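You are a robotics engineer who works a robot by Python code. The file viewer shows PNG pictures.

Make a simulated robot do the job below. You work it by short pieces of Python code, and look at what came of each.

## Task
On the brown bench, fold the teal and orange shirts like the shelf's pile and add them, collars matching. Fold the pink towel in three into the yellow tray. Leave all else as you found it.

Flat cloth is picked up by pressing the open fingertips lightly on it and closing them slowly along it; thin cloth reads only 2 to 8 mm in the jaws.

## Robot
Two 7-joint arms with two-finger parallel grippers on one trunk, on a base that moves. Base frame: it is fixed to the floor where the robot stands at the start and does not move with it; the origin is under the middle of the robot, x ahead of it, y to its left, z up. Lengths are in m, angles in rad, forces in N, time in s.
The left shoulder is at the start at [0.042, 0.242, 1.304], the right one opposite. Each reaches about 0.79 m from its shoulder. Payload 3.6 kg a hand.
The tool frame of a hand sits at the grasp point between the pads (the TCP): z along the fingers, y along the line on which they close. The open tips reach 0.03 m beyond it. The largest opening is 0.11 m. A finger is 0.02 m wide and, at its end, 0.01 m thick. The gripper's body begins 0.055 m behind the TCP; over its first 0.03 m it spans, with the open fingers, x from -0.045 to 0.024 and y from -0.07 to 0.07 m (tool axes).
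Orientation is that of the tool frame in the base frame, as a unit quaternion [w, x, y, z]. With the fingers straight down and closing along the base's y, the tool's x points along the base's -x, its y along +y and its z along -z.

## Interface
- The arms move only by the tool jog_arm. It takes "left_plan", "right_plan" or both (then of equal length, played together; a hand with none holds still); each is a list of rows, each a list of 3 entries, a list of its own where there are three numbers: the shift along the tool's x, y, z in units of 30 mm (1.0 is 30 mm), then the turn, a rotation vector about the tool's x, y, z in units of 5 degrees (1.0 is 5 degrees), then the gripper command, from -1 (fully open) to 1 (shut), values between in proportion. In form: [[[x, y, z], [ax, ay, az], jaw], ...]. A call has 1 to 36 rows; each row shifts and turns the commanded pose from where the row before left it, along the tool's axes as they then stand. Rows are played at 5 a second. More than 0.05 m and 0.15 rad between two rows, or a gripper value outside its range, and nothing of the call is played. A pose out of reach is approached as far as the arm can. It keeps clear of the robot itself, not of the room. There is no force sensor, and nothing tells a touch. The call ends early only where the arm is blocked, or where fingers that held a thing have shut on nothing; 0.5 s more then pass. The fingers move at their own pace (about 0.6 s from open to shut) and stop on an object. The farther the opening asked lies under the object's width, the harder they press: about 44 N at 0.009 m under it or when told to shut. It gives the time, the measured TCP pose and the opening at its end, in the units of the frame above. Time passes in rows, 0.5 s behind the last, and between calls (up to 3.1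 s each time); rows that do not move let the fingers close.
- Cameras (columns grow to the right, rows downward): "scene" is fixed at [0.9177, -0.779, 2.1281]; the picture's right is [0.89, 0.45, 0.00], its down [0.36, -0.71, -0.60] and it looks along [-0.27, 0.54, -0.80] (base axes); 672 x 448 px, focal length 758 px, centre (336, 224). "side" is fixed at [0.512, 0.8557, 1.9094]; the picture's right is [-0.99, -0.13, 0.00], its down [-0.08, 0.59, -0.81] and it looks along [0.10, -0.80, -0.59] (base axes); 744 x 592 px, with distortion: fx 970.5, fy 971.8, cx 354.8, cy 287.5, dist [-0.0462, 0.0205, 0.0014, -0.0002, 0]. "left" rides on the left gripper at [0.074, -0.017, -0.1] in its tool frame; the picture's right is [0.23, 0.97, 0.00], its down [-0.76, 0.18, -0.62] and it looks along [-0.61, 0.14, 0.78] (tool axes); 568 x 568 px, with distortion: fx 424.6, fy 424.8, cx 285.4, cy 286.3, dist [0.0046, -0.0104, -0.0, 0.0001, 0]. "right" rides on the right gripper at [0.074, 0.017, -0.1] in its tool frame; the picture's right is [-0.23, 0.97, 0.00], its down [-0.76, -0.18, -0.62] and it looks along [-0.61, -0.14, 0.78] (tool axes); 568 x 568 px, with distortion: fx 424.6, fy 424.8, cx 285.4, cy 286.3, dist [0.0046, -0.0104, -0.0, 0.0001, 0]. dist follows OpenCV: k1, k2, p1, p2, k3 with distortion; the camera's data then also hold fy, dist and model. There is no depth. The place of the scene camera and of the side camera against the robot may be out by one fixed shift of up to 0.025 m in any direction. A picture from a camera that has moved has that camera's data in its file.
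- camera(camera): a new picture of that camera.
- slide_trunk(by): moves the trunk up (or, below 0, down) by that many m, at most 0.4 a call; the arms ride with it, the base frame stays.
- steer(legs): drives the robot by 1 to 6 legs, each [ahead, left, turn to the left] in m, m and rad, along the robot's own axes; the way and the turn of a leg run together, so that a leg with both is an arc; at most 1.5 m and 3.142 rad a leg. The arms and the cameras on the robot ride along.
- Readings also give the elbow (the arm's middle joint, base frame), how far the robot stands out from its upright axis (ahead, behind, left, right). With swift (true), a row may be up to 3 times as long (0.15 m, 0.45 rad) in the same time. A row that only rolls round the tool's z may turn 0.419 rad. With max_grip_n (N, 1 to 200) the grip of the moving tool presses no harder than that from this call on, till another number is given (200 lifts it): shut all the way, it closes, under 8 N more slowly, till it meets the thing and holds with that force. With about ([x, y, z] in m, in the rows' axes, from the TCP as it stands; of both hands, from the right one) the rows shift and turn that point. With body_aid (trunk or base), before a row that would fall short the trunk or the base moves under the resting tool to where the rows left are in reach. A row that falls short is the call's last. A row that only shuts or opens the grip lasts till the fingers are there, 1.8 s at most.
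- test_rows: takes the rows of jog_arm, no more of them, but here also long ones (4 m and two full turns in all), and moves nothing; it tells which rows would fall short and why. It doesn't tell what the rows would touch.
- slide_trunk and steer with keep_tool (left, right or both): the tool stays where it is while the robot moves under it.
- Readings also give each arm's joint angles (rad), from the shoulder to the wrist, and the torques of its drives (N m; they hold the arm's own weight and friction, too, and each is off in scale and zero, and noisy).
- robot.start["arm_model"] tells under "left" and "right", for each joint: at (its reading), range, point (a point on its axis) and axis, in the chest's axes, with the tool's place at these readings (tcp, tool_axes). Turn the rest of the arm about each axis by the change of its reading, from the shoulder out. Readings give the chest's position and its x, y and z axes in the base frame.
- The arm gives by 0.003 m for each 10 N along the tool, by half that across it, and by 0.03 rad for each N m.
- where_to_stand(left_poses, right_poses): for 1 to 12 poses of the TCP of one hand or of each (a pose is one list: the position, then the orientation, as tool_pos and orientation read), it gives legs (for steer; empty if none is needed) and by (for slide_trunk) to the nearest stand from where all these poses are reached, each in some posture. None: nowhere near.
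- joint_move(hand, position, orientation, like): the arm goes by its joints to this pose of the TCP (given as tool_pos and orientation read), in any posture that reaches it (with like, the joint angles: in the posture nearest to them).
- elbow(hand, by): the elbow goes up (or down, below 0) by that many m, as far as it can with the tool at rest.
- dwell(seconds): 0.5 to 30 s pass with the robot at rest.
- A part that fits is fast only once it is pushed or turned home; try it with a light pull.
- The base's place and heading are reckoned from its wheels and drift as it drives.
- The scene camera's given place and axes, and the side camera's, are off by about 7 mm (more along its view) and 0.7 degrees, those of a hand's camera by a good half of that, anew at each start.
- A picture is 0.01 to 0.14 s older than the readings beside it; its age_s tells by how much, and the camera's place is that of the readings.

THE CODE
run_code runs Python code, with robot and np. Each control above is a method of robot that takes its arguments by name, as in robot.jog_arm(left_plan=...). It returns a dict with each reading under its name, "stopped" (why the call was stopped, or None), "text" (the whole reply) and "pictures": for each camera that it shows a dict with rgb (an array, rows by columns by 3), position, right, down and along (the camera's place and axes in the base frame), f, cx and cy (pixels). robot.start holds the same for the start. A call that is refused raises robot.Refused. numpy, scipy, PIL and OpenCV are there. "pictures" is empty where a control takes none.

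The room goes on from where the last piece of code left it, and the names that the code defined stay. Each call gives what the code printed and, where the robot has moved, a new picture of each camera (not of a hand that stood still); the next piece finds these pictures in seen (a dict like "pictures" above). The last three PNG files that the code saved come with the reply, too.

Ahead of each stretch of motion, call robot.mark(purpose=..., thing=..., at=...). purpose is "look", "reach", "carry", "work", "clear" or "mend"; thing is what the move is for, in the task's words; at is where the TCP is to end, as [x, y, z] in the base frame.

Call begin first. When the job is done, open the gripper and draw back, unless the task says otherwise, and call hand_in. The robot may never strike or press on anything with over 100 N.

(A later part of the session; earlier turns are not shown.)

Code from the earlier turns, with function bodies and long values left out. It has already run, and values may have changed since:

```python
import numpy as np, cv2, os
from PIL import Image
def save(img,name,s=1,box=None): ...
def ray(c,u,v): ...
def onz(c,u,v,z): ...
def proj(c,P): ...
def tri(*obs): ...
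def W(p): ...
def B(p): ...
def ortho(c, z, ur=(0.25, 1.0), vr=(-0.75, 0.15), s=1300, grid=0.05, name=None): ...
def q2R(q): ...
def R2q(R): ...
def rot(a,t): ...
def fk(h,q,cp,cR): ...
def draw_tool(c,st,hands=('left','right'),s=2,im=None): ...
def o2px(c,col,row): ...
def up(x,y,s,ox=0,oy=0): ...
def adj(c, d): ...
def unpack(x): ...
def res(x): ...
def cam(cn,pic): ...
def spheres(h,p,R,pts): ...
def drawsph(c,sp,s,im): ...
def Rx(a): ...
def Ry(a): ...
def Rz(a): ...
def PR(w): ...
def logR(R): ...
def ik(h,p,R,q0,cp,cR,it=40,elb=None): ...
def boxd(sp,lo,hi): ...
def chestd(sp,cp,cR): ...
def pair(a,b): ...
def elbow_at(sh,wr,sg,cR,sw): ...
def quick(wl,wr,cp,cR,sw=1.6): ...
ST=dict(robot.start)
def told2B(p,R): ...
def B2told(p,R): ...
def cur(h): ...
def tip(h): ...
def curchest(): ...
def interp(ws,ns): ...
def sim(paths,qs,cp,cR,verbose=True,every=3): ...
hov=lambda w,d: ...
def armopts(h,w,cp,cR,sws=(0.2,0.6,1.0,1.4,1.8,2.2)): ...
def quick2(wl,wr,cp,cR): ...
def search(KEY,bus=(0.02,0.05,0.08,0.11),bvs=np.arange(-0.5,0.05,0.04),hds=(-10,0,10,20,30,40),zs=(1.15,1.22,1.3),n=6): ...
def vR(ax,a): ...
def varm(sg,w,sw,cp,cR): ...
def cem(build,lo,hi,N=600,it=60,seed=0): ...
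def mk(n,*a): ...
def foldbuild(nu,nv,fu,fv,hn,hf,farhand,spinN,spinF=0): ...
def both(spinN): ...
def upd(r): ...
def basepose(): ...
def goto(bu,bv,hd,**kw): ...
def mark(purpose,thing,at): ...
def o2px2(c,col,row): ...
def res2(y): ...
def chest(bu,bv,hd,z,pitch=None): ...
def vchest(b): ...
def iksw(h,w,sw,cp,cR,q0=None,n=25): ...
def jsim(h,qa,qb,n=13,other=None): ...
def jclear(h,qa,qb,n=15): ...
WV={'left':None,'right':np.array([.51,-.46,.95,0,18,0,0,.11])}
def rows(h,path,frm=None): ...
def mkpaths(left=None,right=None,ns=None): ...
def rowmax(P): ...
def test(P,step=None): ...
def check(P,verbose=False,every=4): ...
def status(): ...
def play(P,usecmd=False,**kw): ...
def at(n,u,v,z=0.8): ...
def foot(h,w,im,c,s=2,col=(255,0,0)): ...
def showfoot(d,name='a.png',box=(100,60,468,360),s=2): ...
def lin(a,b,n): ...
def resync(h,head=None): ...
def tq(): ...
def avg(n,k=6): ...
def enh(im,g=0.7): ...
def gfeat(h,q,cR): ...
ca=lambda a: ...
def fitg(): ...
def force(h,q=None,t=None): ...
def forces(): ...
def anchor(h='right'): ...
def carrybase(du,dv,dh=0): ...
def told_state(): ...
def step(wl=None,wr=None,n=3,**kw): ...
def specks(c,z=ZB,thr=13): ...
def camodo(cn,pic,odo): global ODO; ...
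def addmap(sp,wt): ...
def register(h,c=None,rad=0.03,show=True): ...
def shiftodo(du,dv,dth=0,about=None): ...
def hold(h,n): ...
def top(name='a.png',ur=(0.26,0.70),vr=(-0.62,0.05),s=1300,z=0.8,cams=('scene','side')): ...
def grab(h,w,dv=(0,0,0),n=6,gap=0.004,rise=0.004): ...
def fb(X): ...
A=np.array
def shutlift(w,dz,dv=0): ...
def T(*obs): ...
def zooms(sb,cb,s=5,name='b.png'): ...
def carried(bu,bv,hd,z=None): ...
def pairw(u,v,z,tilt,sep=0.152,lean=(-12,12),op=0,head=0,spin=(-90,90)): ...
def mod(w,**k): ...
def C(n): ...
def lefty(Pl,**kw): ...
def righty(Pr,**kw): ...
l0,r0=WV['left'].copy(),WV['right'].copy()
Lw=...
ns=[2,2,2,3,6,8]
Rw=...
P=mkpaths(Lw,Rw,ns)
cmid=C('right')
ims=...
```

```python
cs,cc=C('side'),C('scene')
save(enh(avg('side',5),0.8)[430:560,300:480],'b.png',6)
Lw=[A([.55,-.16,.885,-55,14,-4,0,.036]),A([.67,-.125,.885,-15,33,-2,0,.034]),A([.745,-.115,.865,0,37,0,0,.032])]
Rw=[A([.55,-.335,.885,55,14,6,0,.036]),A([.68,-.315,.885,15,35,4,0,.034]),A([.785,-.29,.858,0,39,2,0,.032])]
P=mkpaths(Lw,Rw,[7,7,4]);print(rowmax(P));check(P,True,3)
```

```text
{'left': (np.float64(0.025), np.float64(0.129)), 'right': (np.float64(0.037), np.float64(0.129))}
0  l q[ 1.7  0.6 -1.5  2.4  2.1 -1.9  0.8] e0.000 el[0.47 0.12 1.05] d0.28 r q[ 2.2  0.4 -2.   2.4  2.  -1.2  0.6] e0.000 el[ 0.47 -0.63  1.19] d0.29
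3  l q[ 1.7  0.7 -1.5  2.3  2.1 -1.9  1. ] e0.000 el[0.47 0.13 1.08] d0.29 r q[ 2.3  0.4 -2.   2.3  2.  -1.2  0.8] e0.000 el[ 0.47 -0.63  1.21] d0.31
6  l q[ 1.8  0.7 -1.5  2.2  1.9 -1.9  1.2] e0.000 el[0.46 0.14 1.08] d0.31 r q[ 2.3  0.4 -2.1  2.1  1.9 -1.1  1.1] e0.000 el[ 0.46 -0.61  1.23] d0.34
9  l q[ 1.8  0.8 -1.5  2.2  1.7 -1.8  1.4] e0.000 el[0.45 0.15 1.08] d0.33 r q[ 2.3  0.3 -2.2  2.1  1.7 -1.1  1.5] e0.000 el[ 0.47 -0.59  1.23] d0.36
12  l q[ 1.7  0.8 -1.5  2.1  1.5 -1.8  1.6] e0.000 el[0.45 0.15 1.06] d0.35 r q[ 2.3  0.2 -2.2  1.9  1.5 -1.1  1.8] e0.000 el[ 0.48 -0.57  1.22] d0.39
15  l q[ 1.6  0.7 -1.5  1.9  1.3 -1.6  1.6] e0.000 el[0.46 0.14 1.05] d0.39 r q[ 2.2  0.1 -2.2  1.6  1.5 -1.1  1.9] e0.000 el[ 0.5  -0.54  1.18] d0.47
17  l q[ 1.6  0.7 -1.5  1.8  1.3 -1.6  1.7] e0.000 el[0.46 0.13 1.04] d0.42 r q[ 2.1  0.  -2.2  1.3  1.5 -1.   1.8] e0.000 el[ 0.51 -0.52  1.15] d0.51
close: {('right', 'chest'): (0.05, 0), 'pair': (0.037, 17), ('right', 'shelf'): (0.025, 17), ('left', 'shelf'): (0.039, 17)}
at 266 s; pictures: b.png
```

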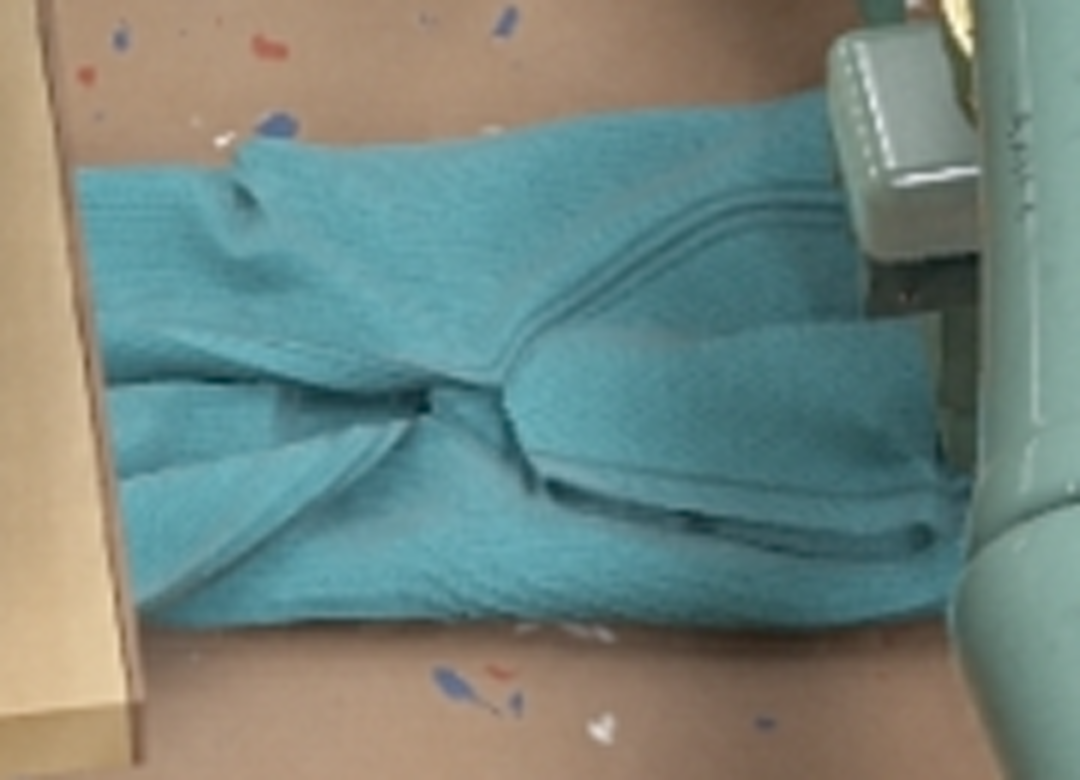

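```python
gl=A([.429,-.203,.8012,-90,4,-4,0,.036]);gr=A([.413,-.339,.8022,90,4,6,0,.038])
showfoot({'left':gl,'right':gr},'b.png',box=(120,60,440,340))
P=mkpaths([gl],[gr],[4]);check(P,True,3)
```

```text
0  l q[ 1.6  0.6 -1.5  2.4  2.1 -1.9  0.8] e0.000 el[0.47 0.11 1.05] d0.28 r q[ 2.2  0.4 -2.   2.4  1.9 -1.2  0.6] e0.000 el[ 0.48 -0.63  1.19] d0.28
3  l q[ 1.6  0.5 -1.6  2.4  1.8 -1.9  0.9] e0.000 el[0.48 0.09 1.02] d0.27 r q[ 2.1  0.3 -2.1  2.4  1.6 -1.2  0.9] e0.000 el[ 0.49 -0.59  1.17] d0.27
close: {('right', 'chest'): (0.031, 3), 'pair': (0.039, 3), ('left', 'chest'): (0.047, 3)}
at 266 s; pictures: b.png
```

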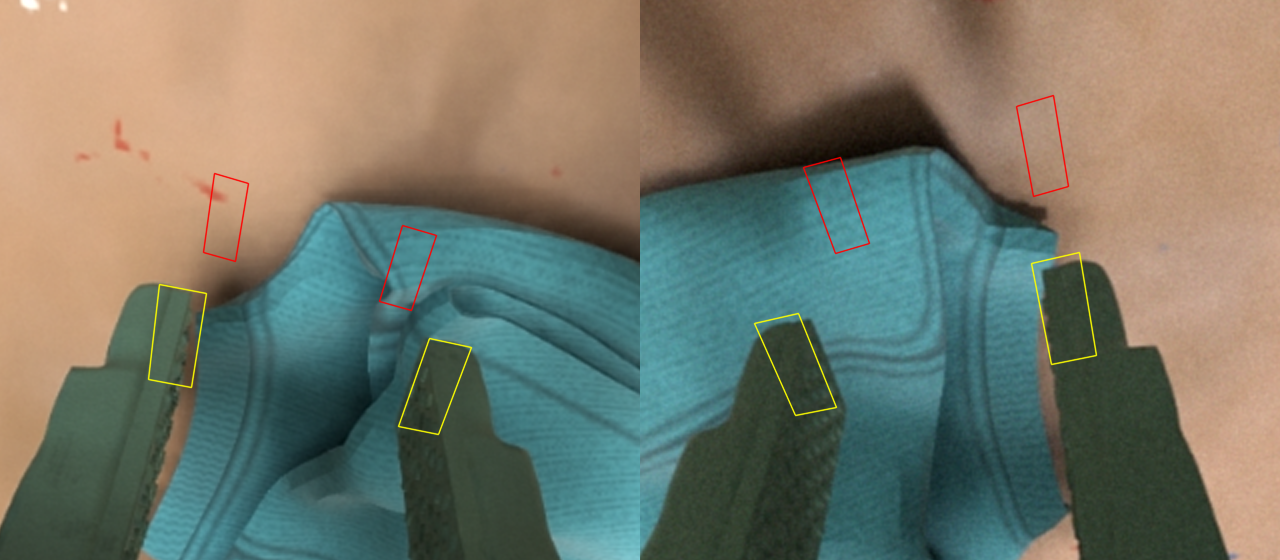

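```python
def scoop(h,g,dv,gap=.012,n=5):
    e=g.copy();e[:3]+=dv;e[7]=gap;s=mod(e,op=0,dz=.0012)
    return np.vstack([lin(g,e,n),[mod(e,dz=.0012,op=gap*.8)],[s],[s]])
gl=A([.431,-.203,.8028,-90,7,-5,0,.036]);gr=A([.415,-.337,.8036,90,6,7,0,.038])
Pl=np.vstack([interp([WV['left'],gl],[4]),scoop('left',gl,(.011,0,0))]);Pr=np.vstack([interp([WV['right'],gr],[4]),scoop('right',gr,(.012,0,0))])
P={'left':Pl,'right':Pr};check(P)
mark('mend','teal shirt',gl[:3])
r=play(P,usecmd=True);forces()
r=step(mod(WV['left'],dz=.012,du=-.008,tilt=0),mod(WV['right'],dz=.012,du=-.008,tilt=0),2);status();forces()
```

```text
close: {('right', 'chest'): (0.026, 3), 'pair': (0.041, 3), ('left', 'chest'): (0.038, 3)}
left tip [ 0.4419 -0.2035  0.8038] err mm [-0.1 -0.4 -0.2] deg [-0.1  0.  -0.1] grip 0.0018 elbow [0.47 0.1  1.01] q [1.54, 0.56, -1.6, 2.43, 1.76, -1.92, 0.92]
right tip [ 0.427  -0.337   0.8057] err mm [ 0.1 -0.1  0.9] deg [0.2 0.2 0.2] grip 0.0032 elbow [ 0.49 -0.6   1.17] q [2.13, 0.31, -2.12, 2.42, 1.58, -1.17, 0.89]
t 269.2 chest [ 0.182 -0.281  1.094]
F left [-1.5  0.8  5. ] right [ 0.4 -0.   1.8]
left tip [ 0.4332 -0.2033  0.8152] err mm [-0.9 -0.3 -0.8] deg [-0.1 -0.2  0.1] grip 0.0018 elbow [0.48 0.1  1.02] q [1.57, 0.57, -1.56, 2.39, 1.92, -1.88, 0.85]
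right tip [ 0.4187 -0.337   0.8174] err mm [-0.4  0.1  0.6] deg [-0.2 -0.2 -0. ] grip 0.0032 elbow [ 0.49 -0.61  1.18] q [2.15, 0.34, -2.08, 2.39, 1.76, -1.13, 0.74]
t 270.1 chest [ 0.182 -0.281  1.094]
F left [-0.7  0.8  2.9] right [ 0.4 -0.9  1.3]
at 270 s; pictures: scene, right, left, side
```

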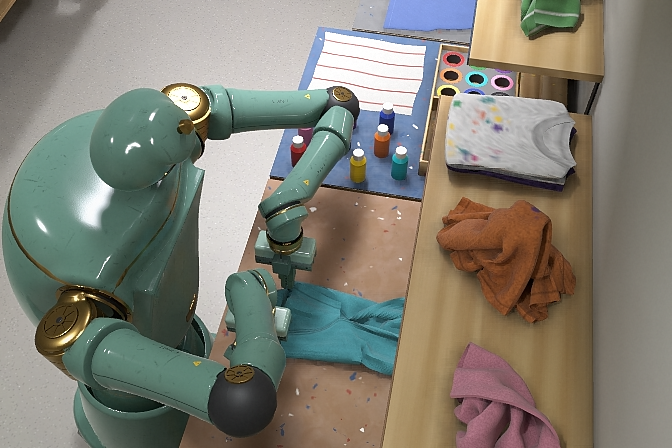

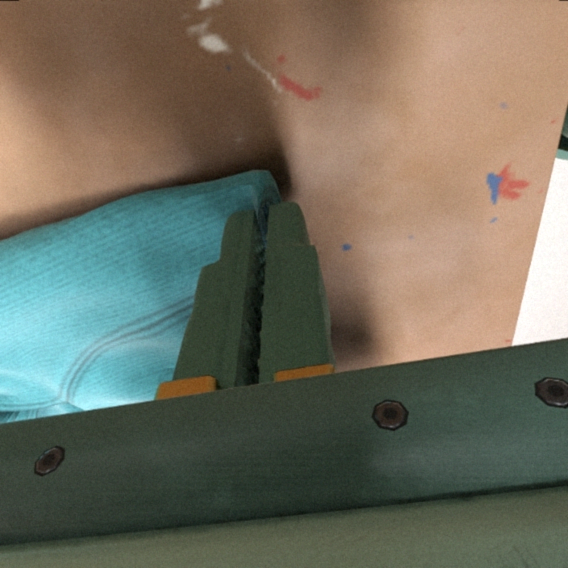

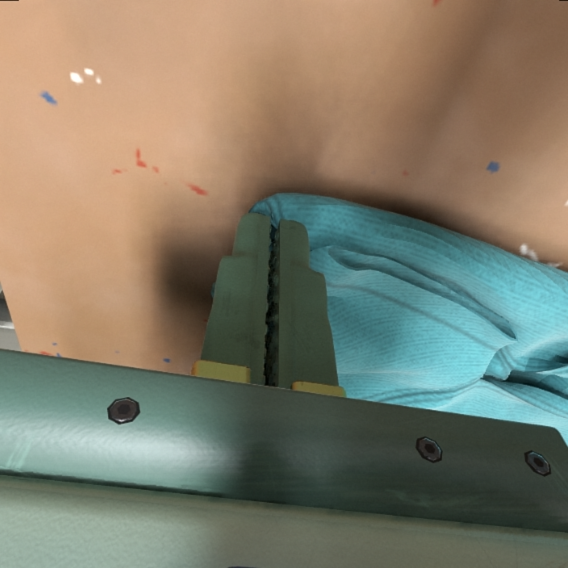

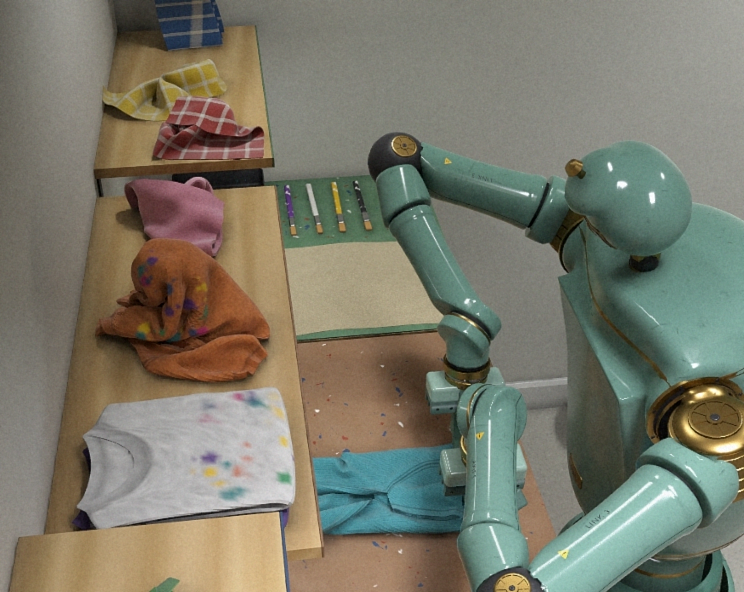

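```python
mark('mend','teal shirt',tip('left')-[.05,0,0])
r=carrybase(-0.05,0,0)
for h in WV: resync(h)
status();forces()
l0,r0=WV['left'].copy(),WV['right'].copy()
Lw=[mod(l0,z=.809,du=-.003),mod(l0,z=.809,du=-.012,op=.028),mod(l0,z=.85,du=-.004,op=.032,spin=-86),A([.51,-.17,.885,-52,12,-4,0,.034]),A([.62,-.13,.885,-14,26,-2,0,.032]),A([.69,-.115,.862,0,30,0,0,.032])]
Rw=[mod(r0,z=.810,du=-.003),mod(r0,z=.810,du=-.012,op=.028),mod(r0,z=.85,du=-.004,op=.032,spin=86),A([.50,-.335,.885,52,12,6,0,.034]),A([.63,-.315,.885,14,28,4,0,.032]),A([.73,-.29,.856,0,32,2,0,.032])]
P=mkpaths(Lw,Rw,[1,2,3,6,7,4]);print(rowmax(P));check(P,True,4)
```

```text
base [ 0.043 -0.278 -0.578]
left tip [ 0.3829 -0.2045  0.8147] err mm [ 0.  0. -0.] deg [0. 0. 0.] grip 0.0018 elbow [0.43 0.1  1.02] q [1.57, 0.57, -1.56, 2.39, 1.92, -1.88, 0.85]
right tip [ 0.3686 -0.3382  0.8169] err mm [0. 0. 0.] deg [0. 0. 0.] grip 0.0032 elbow [ 0.44 -0.61  1.18] q [2.15, 0.34, -2.08, 2.39, 1.76, -1.13, 0.74]
t 271.4 chest [ 0.132 -0.282  1.094]
F left [-0.7  0.2  1.9] right [ 1.  -0.2 -0.7]
{'left': (np.float64(0.028), np.float64(0.126)), 'right': (np.float64(0.035), np.float64(0.127))}
0  l q[ 1.6  0.6 -1.6  2.4  1.9 -1.9  0.9] e0.000 el[0.42 0.1  1.02] d0.27 r q[ 2.1  0.3 -2.1  2.4  1.7 -1.1  0.8] e0.000 el[ 0.44 -0.61  1.17] d0.28
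4  l q[ 1.6  0.6 -1.6  2.4  2.  -1.9  0.9] e0.000 el[0.43 0.1  1.04] d0.27 r q[ 2.2  0.3 -2.1  2.4  1.8 -1.1  0.8] e0.000 el[ 0.43 -0.61  1.19] d0.27
8  l q[ 1.8  0.6 -1.5  2.3  2.1 -1.9  1.1] e0.000 el[0.43 0.12 1.08] d0.29 r q[ 2.3  0.4 -2.   2.3  2.  -1.2  0.9] e0.000 el[ 0.41 -0.62  1.22] d0.30
12  l q[ 1.8  0.7 -1.5  2.1  1.9 -1.9  1.3] e0.000 el[0.42 0.13 1.08] d0.34 r q[ 2.4  0.3 -2.1  2.1  1.9 -1.1  1.1] e0.000 el[ 0.42 -0.61  1.23] d0.36
16  l q[ 1.8  0.7 -1.5  2.1  1.7 -1.8  1.5] e0.000 el[0.41 0.14 1.08] d0.36 r q[ 2.3  0.2 -2.2  1.9  1.7 -1.1  1.6] e0.000 el[ 0.42 -0.58  1.23] d0.40
20  l q[ 1.7  0.7 -1.5  1.8  1.5 -1.7  1.6] e0.000 el[0.41 0.13 1.06] d0.41 r q[ 2.2  0.1 -2.2  1.5  1.7 -1.   1.7] e0.000 el[ 0.45 -0.53  1.19] d0.48
22  l q[ 1.7  0.7 -1.5  1.7  1.5 -1.6  1.6] e0.000 el[0.42 0.12 1.05] d0.43 r q[ 2.1  0.  -2.2  1.3  1.7 -1.   1.6] e0.000 el[ 0.45 -0.51  1.16] d0.52
close: {('right', 'chest'): (0.034, 4), 'pair': (0.037, 22), ('left', 'chest'): (0.048, 4), ('right', 'shelf'): (0.038, 22)}
at 271 s; pictures: scene, right, left, side
```

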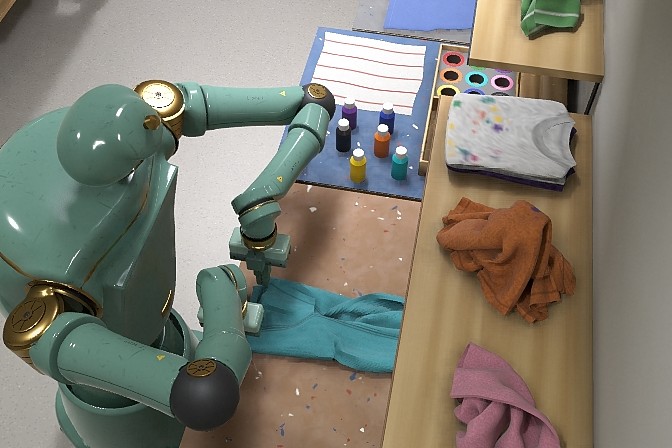

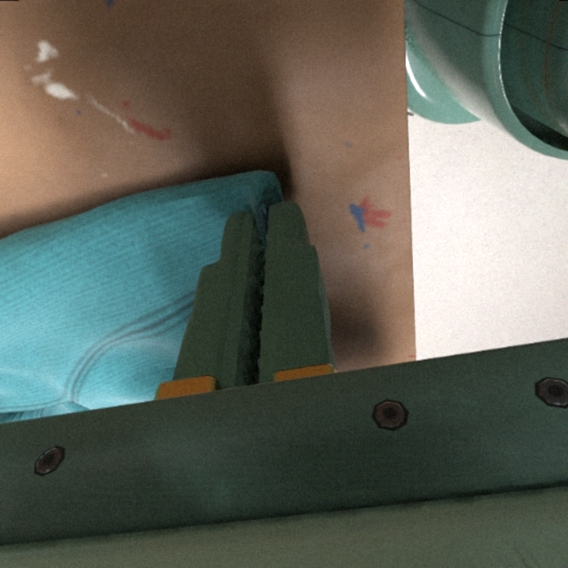

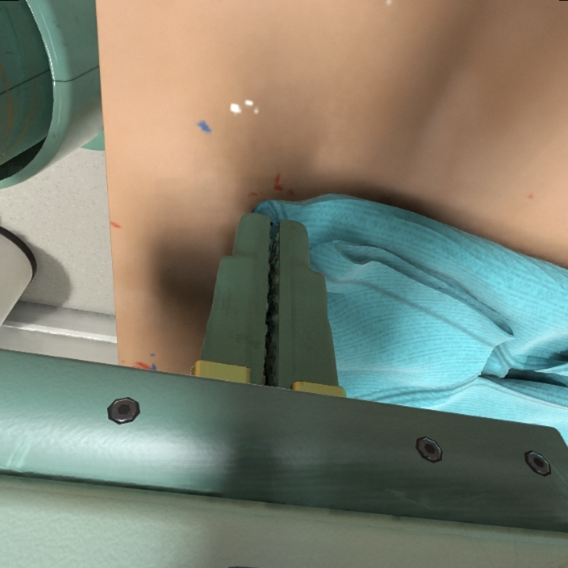

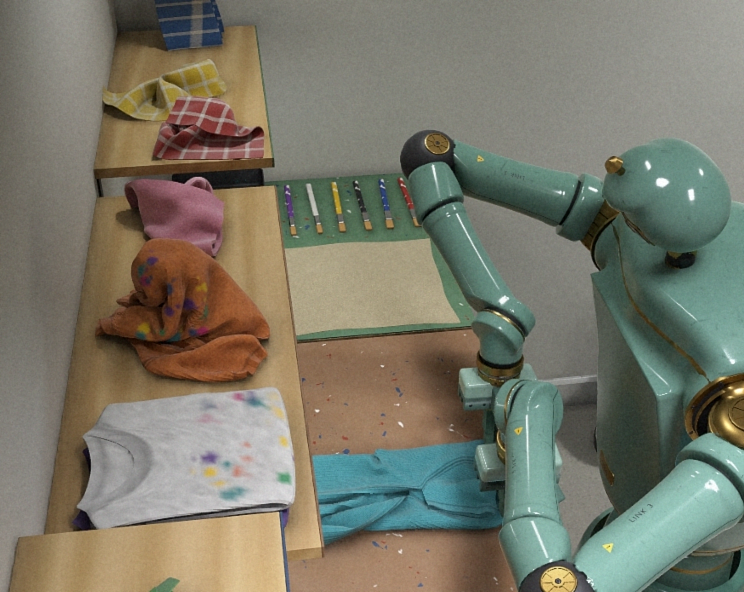

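```python
mark('mend','teal shirt',Rw[-1][:3])
r=play({h:P[h][:19] for h in P});c1={h:C(h) for h in P}
r=play({h:P[h][19:] for h in P},usecmd=True);forces()
ims=[ortho(C('left'),0.81,(0.55,0.85),(-0.38,-0.08),2000,grid=.02),ortho(C('right'),0.81,(0.55,0.85),(-0.38,-0.08),2000,grid=.02)]
Image.fromarray(np.hstack(ims)).save('a.png');save(np.hstack([c1['left']['rgb'],c1['right']['rgb']]),'b.png',1.3)
```

```text
left tip [ 0.62   -0.1301  0.8857] err mm [-0.  -0.2  0.7] deg [ 0.2 -0.   0. ] grip 0.0342 elbow [0.41 0.14 1.08] q [1.76, 0.73, -1.52, 1.98, 1.64, -1.73, 1.58]
right tip [ 0.6302 -0.3144  0.8852] err mm [0.2 0.6 0.2] deg [ 0.2  0.1 -0.3] grip 0.0313 elbow [ 0.43 -0.56  1.22] q [2.3, 0.2, -2.18, 1.77, 1.7, -1.06, 1.69]
t 275.7 chest [ 0.132 -0.282  1.093]
left tip [ 0.6895 -0.1148  0.862 ] err mm [-0.6  0.3 -0.1] deg [-0.1 -0.1 -0. ] grip 0.0342 elbow [0.42 0.13 1.05] q [1.66, 0.66, -1.47, 1.74, 1.46, -1.61, 1.61]
right tip [ 0.7301 -0.2893  0.856 ] err mm [ 0.1  0.7 -0. ] deg [ 0.1 -0.1 -0.2] grip 0.0313 elbow [ 0.45 -0.51  1.16] q [2.1, 0.02, -2.19, 1.26, 1.73, -1.02, 1.65]
t 277.4 chest [ 0.133 -0.282  1.093]
F left [-0.9 -0.2 -1.4] right [-1.7 -0.8  1.2]
at 277 s; pictures: scene, right, left, side, a.png, b.png
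```

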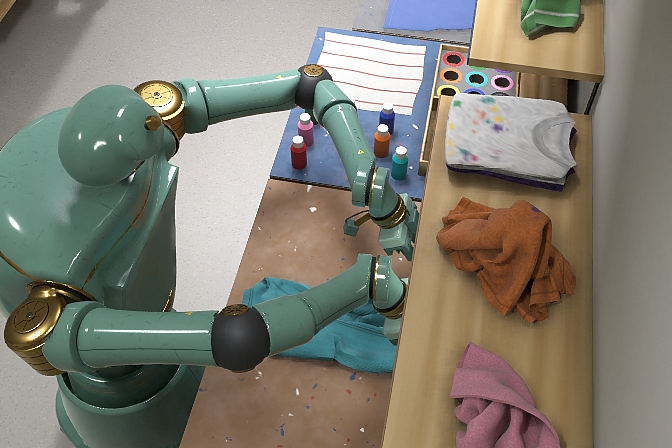

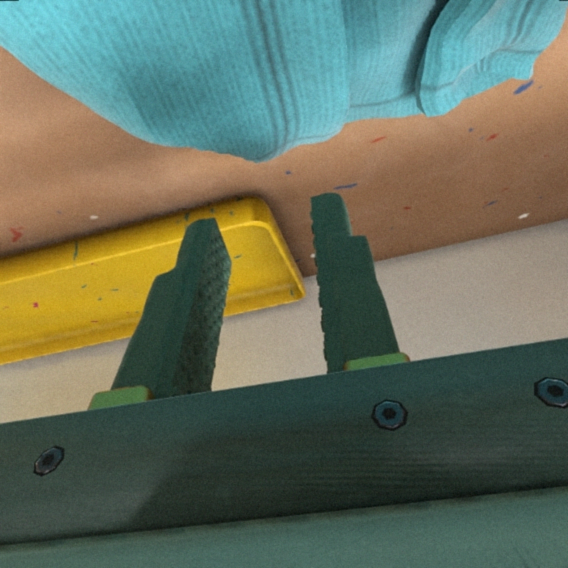

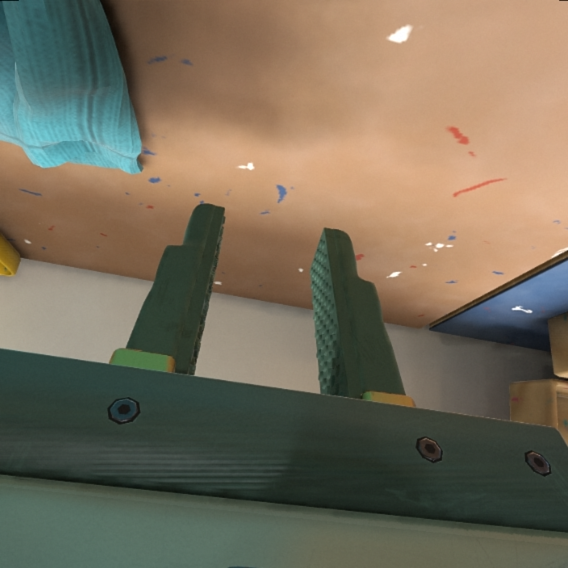

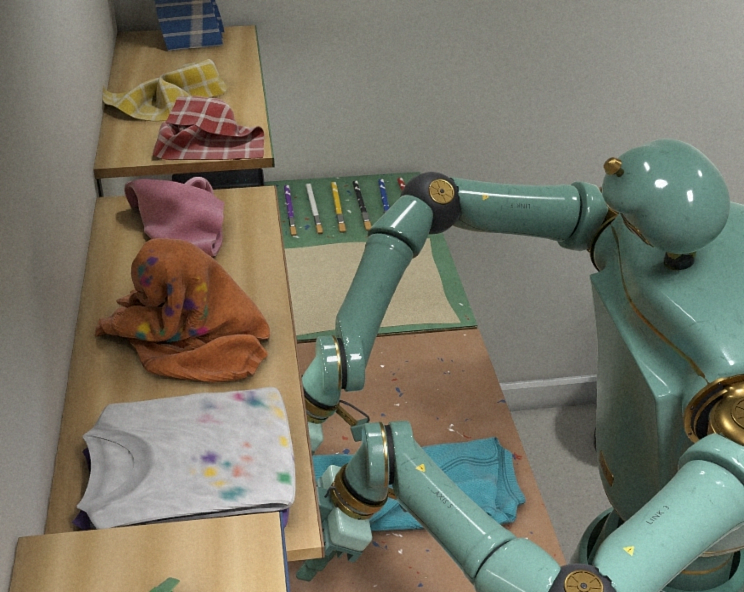

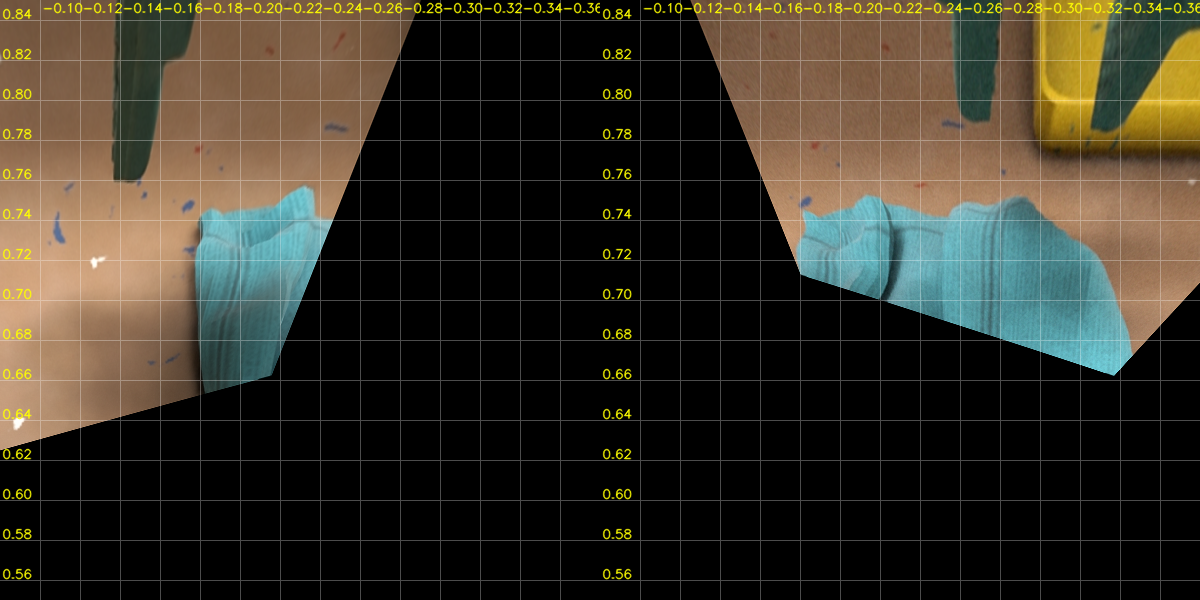

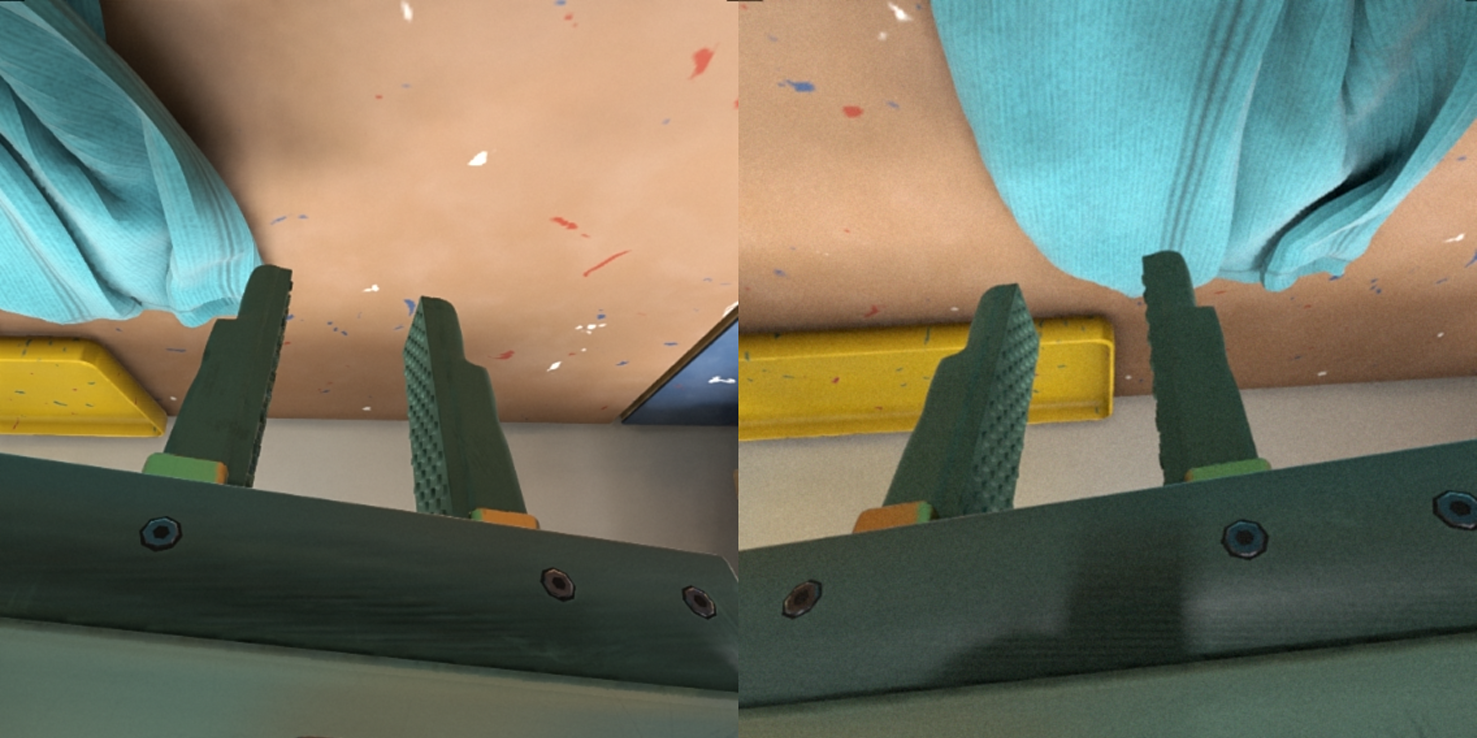

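```python
cl,cr=C('left'),C('right')
def crop(c,box,s):
    im=enh(c['rgb'],0.9)[box[1]:box[3],box[0]:box[2]];im=cv2.resize(im,None,fx=s,fy=s,interpolation=cv2.INTER_CUBIC)
    for x in range((box[0]//20+1)*20,box[2],20): cv2.putText(im,str(x),(int((x-box[0]+.5)*s)-10,12),0,0.35,(255,255,0),1);cv2.line(im,(int((x-box[0]+.5)*s),14),(int((x-box[0]+.5)*s),20),(255,255,0),1)
    for y in range((box[1]//20+1)*20,box[3],20): cv2.putText(im,str(y),(0,int((y-box[1]+.5)*s)+4),0,0.35,(255,255,0),1);cv2.line(im,(24,int((y-box[1]+.5)*s)),(30,int((y-box[1]+.5)*s)),(255,255,0),1)
    return im
def sheet(items,name='b.png',cols=2):
    ims=[crop(*i) for i in items];H=max(i.shape[0] for i in ims);Wd=max(i.shape[1] for i in ims)
    ims=[np.pad(i,((0,H-i.shape[0]),(0,Wd-i.shape[1]),(0,0))) for i in ims]
    while len(ims)%cols: ims.append(np.zeros_like(ims[0]))
    Image.fromarray(np.vstack([np.hstack(ims[i:i+cols]) for i in range(0,len(ims),cols)])).save(name)
sheet([(cl,(0,20,260,200),3),(cr,(300,0,560,180),3),(c1['left'],(0,100,260,280),3),(c1['right'],(260,80,520,260),3)])
```

```text
at 277 s; pictures: b.png
```

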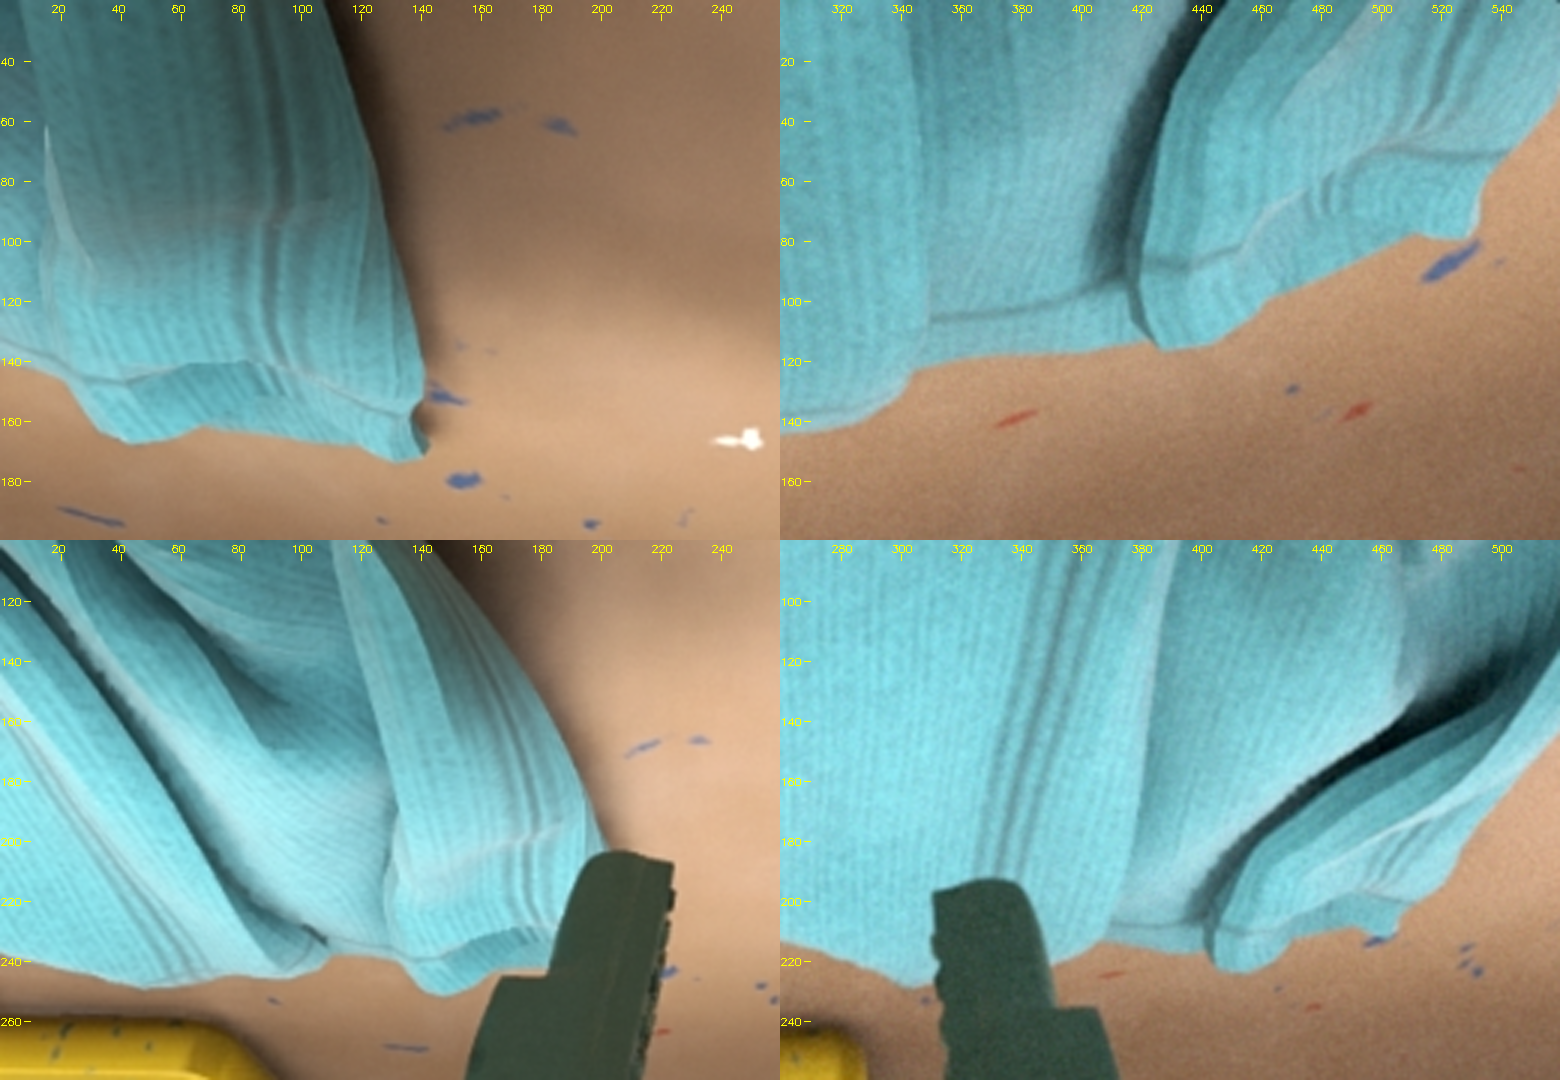

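```python
print('L seam/hemline',T((cl,91,142),(c1['left'],178,227)),T((cl,91,142),(cr,503,47)))
print('L inner bump',T((cl,45,167),(c1['left'],147,251)),T((cl,45,167),(cr,432,115)))
print('L outer corner',T((cl,137,172),(cr,527,78)))
print('R seam end',T((c1['left'],58,246),(cr,283,151)),T((c1['left'],47,249),(cr,262,162),(c1['right'],305,228)))
print('R inner edge at hem',T((c1['left'],100,238),(cr,342,127),(c1['right'],367,214)))
print('speck',T((cl,155,180),(cr,522,87)))
sheet([(cr,(100,0,400,200),4)],cols=1)
```

```text
L seam/hemline (array([ 0.734, -0.204,  0.805]), [0.0001, 0.0001]) (array([ 0.722, -0.199,  0.814]), [0.0002, 0.0002])
L inner bump (array([ 0.767, -0.236,  0.804]), [0.0009, 0.0009]) (array([ 0.739, -0.222,  0.82 ]), [0.0006, 0.0006])
L outer corner (array([ 0.745, -0.182,  0.81 ]), [0.0002, 0.0002])
R seam end (array([ 0.726, -0.279,  0.827]), [0.0005, 0.0005]) (array([ 0.732, -0.289,  0.824]), [0.0008, 0.0017, 0.0015])
R inner edge at hem (array([ 0.728, -0.254,  0.819]), [0.001, 0.0035, 0.0028])
speck (array([ 0.76 , -0.176,  0.802]), [0.0002, 0.0002])
at 277 s; pictures: b.png
```

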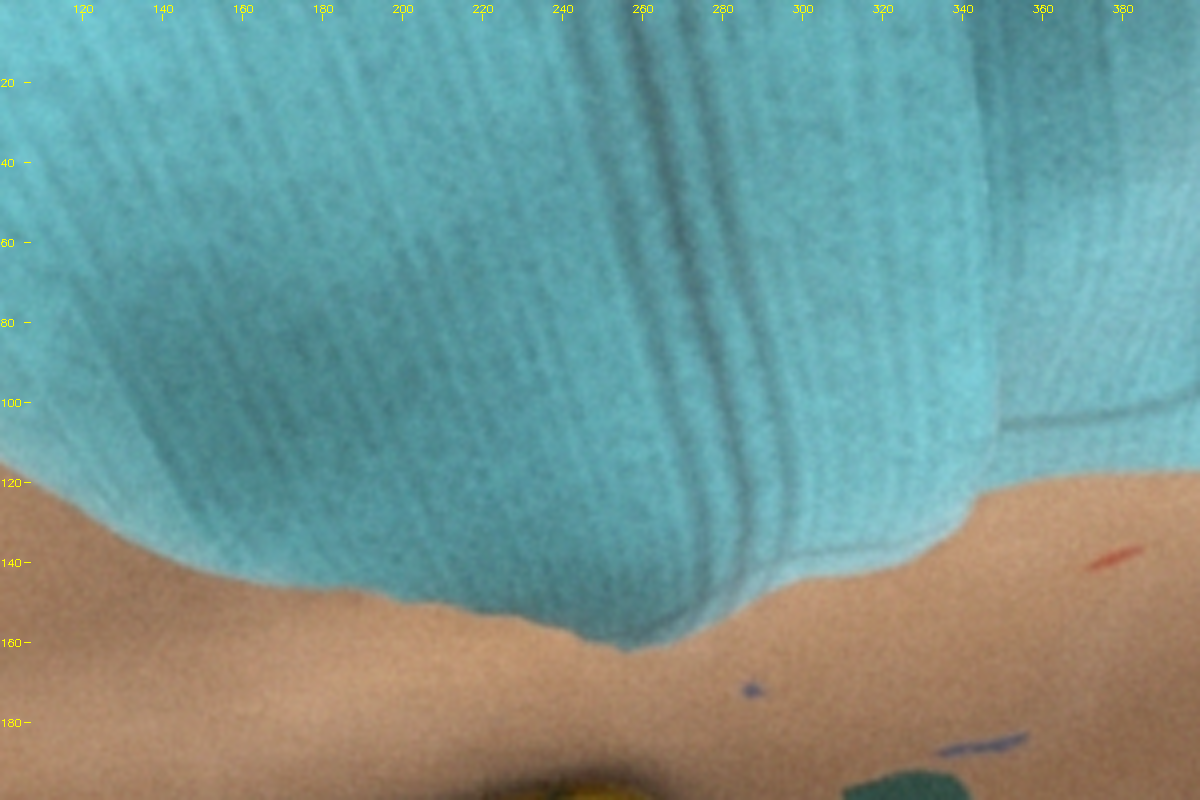

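```python
gr=A([.717,-.277,.8150,0,28,3,0,.036]);wl=A([.70,-.125,.85,0,28,-10,0,.030])
Pr=np.vstack([interp([WV['right'],gr],[4]),scoop('right',gr,(0,0,-.0005),n=4)])
Pl=np.vstack([interp([WV['left'],wl],[4]),[wl]*7])
P={'left':Pl,'right':Pr};check(P,True,10)
showfoot({'right':gr},'b.png',box=(120,20,440,340))
```

```text
0  l q[ 1.7  0.7 -1.5  1.7  1.5 -1.6  1.6] e0.000 el[0.42 0.13 1.05] d0.44 r q[ 2.1  0.  -2.2  1.3  1.7 -1.   1.6] e0.000 el[ 0.45 -0.51  1.15] d0.52
10  l q[ 1.6  0.7 -1.4  1.7  1.5 -1.4  1.5] e0.000 el[0.41 0.13 1.03] d0.45 r q[ 2.  -0.  -2.2  1.2  1.8 -1.   1.6] e0.000 el[ 0.46 -0.5   1.13] d0.53
close: {('right', 'shelf'): (0.041, 0), 'pair': (0.035, 1)}
at 277 s; pictures: b.png
```

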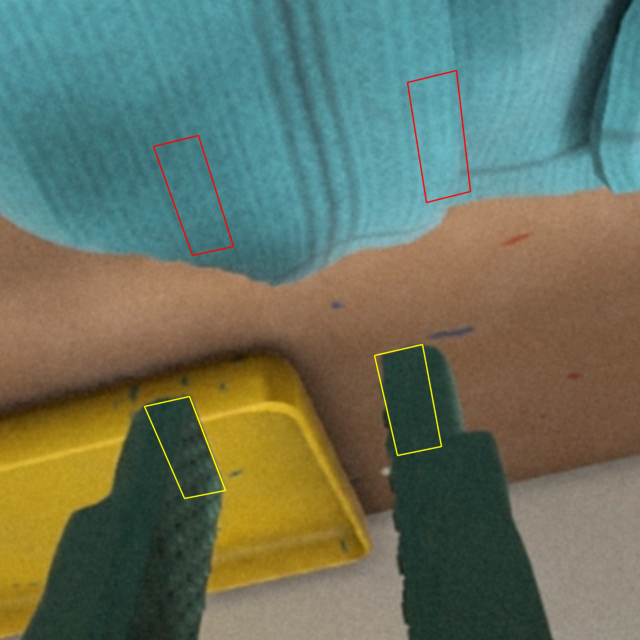

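```python
gr=A([.719,-.277,.8115,0,28,3,0,.036])
Pr=np.vstack([interp([WV['right'],gr],[4]),scoop('right',gr,(0,0,-.0005),n=4)])
P={'left':Pl,'right':Pr}
mark('mend','teal shirt',gr[:3])
r=play(P,usecmd=True)
if ST['right_grip_width']>0.001:
    r=step(None,mod(WV['right'],dz=.028,dv=-.02,tilt=31),3);status()
forces()
save(enh(avg('right',4),0.8),'b.png',2)
```

```text
left tip [ 0.6991 -0.1254  0.8507] err mm [-1.1 -0.4  0.6] deg [-0.  -0.4  0.2] grip 0.0313 elbow [0.41 0.13 1.04] q [1.59, 0.69, -1.4, 1.68, 1.47, -1.44, 1.5]
right tip [ 0.7187 -0.2768  0.8118] err mm [-0.3  0.2 -0.5] deg [-0.1 -0.   0.1] grip 0.0022 elbow [ 0.46 -0.5   1.13] q [2.0, -0.02, -2.17, 1.19, 1.74, -1.01, 1.62]
t 281.6 chest [ 0.132 -0.282  1.093]
left tip [ 0.699  -0.1254  0.8506] err mm [-1.2 -0.4  0.5] deg [-0.  -0.4  0.2] grip 0.0313 elbow [0.41 0.13 1.04] q [1.59, 0.68, -1.4, 1.67, 1.47, -1.43, 1.49]
right tip [ 0.718  -0.2967  0.8406] err mm [-1.   0.1  0.4] deg [0.2 0.  0.1] grip 0.0022 elbow [ 0.46 -0.53  1.15] q [2.05, 0.08, -2.14, 1.33, 1.66, -1.03, 1.69]
t 282.7 chest [ 0.132 -0.282  1.094]
F left [-1.3 -0.2 -1. ] right [ 1.   0.2 -1.1]
at 283 s; pictures: scene, right, left, side, b.png
```

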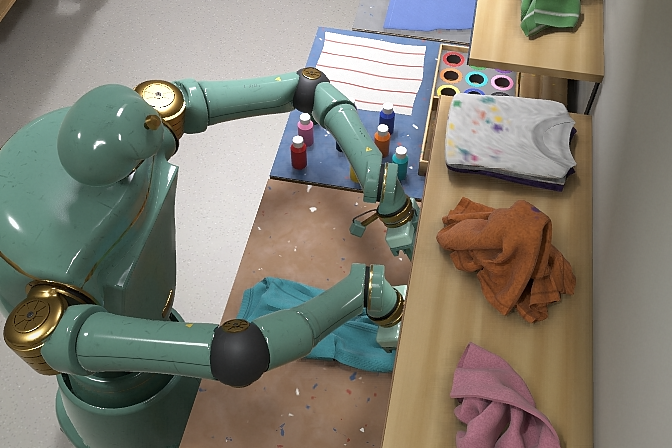

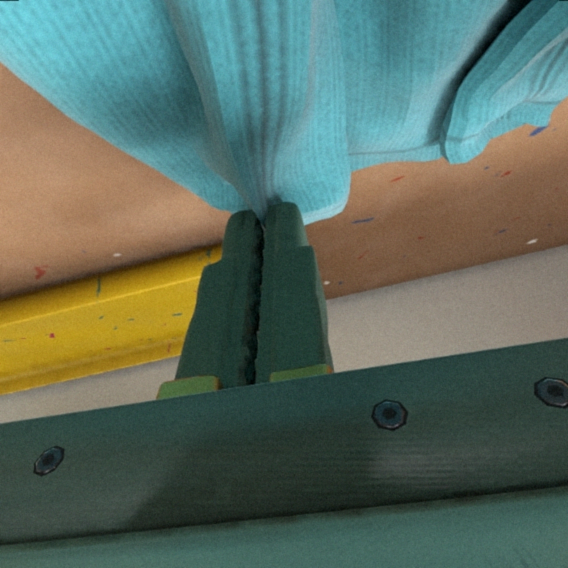

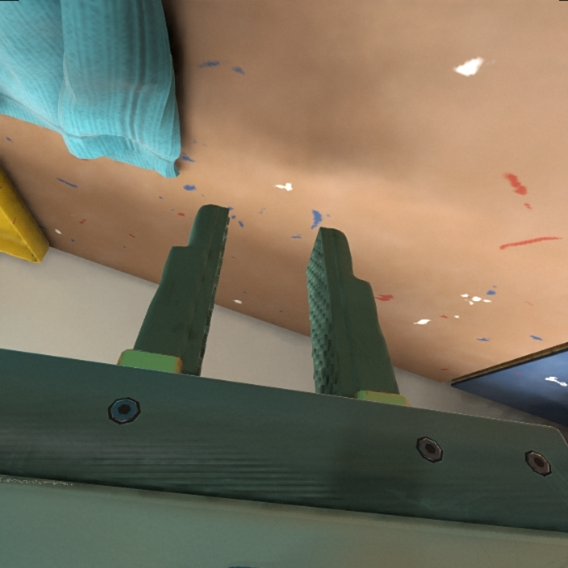

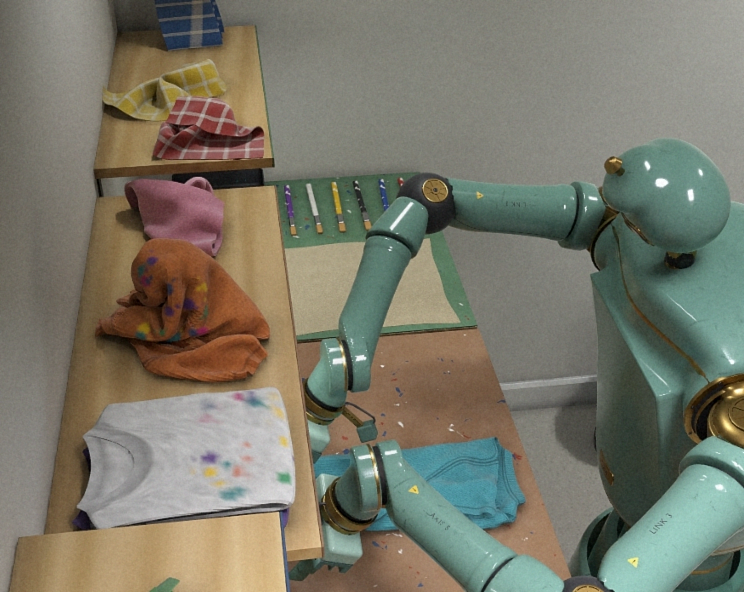

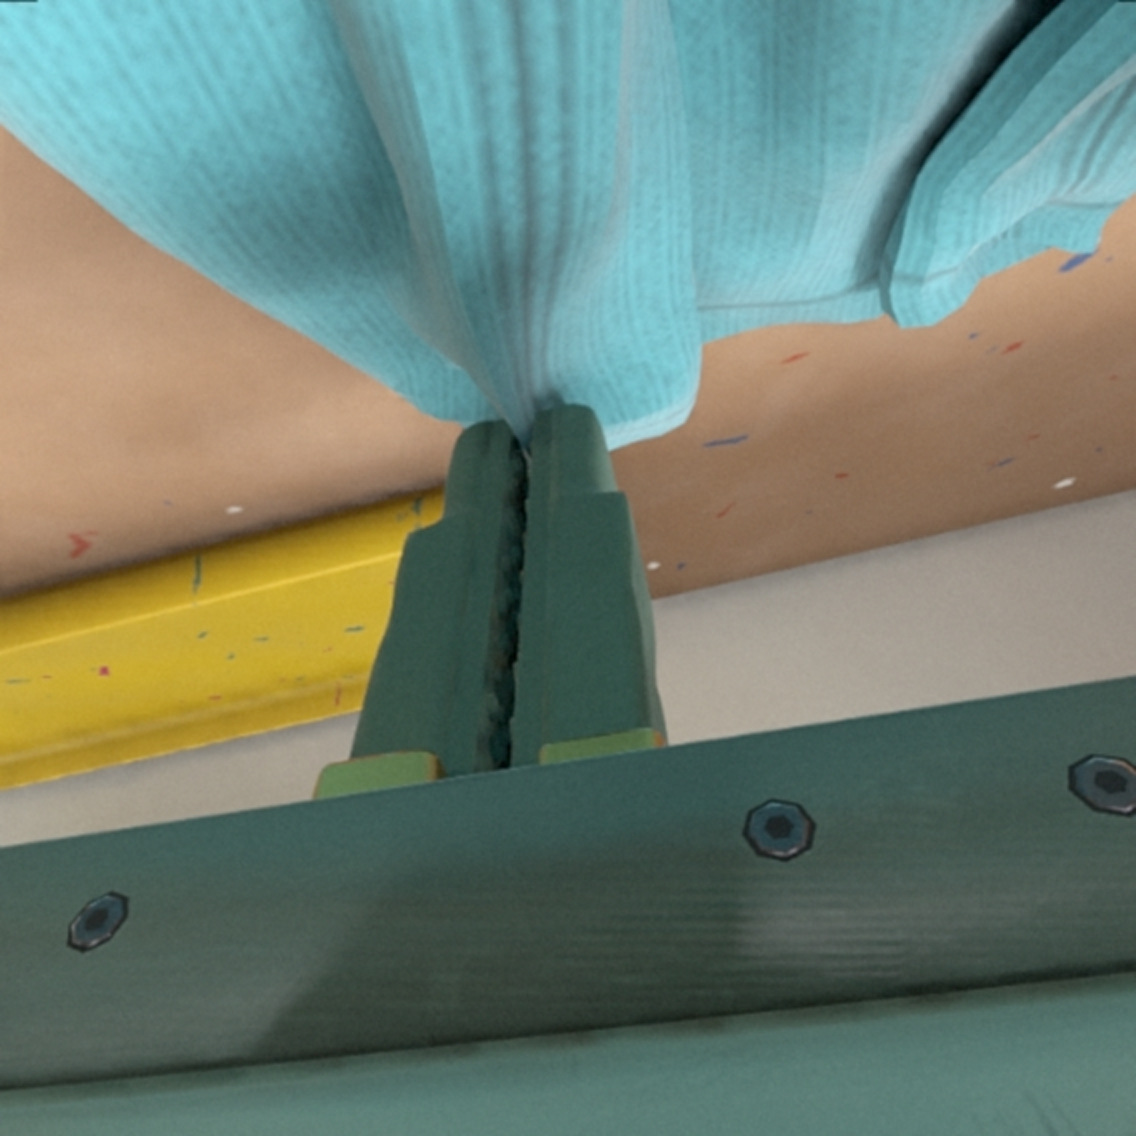

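```python
wr=mod(WV['right'],u=.712,v=-.365,z=.845,lean=6,tilt=30);wl=A([.712,-.198,.835,0,24,-4,0,.030])
P=mkpaths([wl],[wr],[5]);check(P,True,4)
mark('mend','teal shirt',wl[:3])
cl0=C('left')
r=play(P,usecmd=True);forces()
cl=C('left')
gl=A([.716,-.20,.808,0,22,-3,0,.03])
showfoot({'left':gl},'b.png',box=(100,0,440,300),s=3)
```

```text
0  l q[ 1.6  0.7 -1.4  1.6  1.5 -1.4  1.5] e0.000 el[0.42 0.12 1.03] d0.45 r q[ 2.1  0.1 -2.1  1.3  1.6 -1.   1.7] e0.000 el[ 0.46 -0.53  1.15] d0.51
4  l q[ 1.6  0.4 -1.5  1.4  1.5 -1.6  1.6] e0.000 el[0.45 0.05 1.04] d0.49 r q[ 2.1  0.3 -2.2  1.5  1.6 -0.9  1.6] e0.000 el[ 0.45 -0.6   1.16] d0.48
close: {('left', 'shelf'): (0.037, 4), 'pair': (0.038, 4)}
left tip [ 0.7108 -0.1986  0.8357] err mm [-1.3 -0.7  0.7] deg [ 0.1 -0.2  0.2] grip 0.0313 elbow [0.45 0.05 1.04] q [1.63, 0.39, -1.46, 1.43, 1.52, -1.57, 1.57]
right tip [ 0.7112 -0.3649  0.845 ] err mm [-0.8  0.1 -0. ] deg [0.  0.  0.1] grip 0.0022 elbow [ 0.45 -0.6   1.16] q [2.08, 0.3, -2.15, 1.51, 1.59, -0.96, 1.65]
t 284.2 chest [ 0.132 -0.282  1.094]
F left [-2.3  0.1 -0.2] right [-0.4 -0.2 -0.8]
at 284 s; pictures: scene, right, left, side, b.png
```

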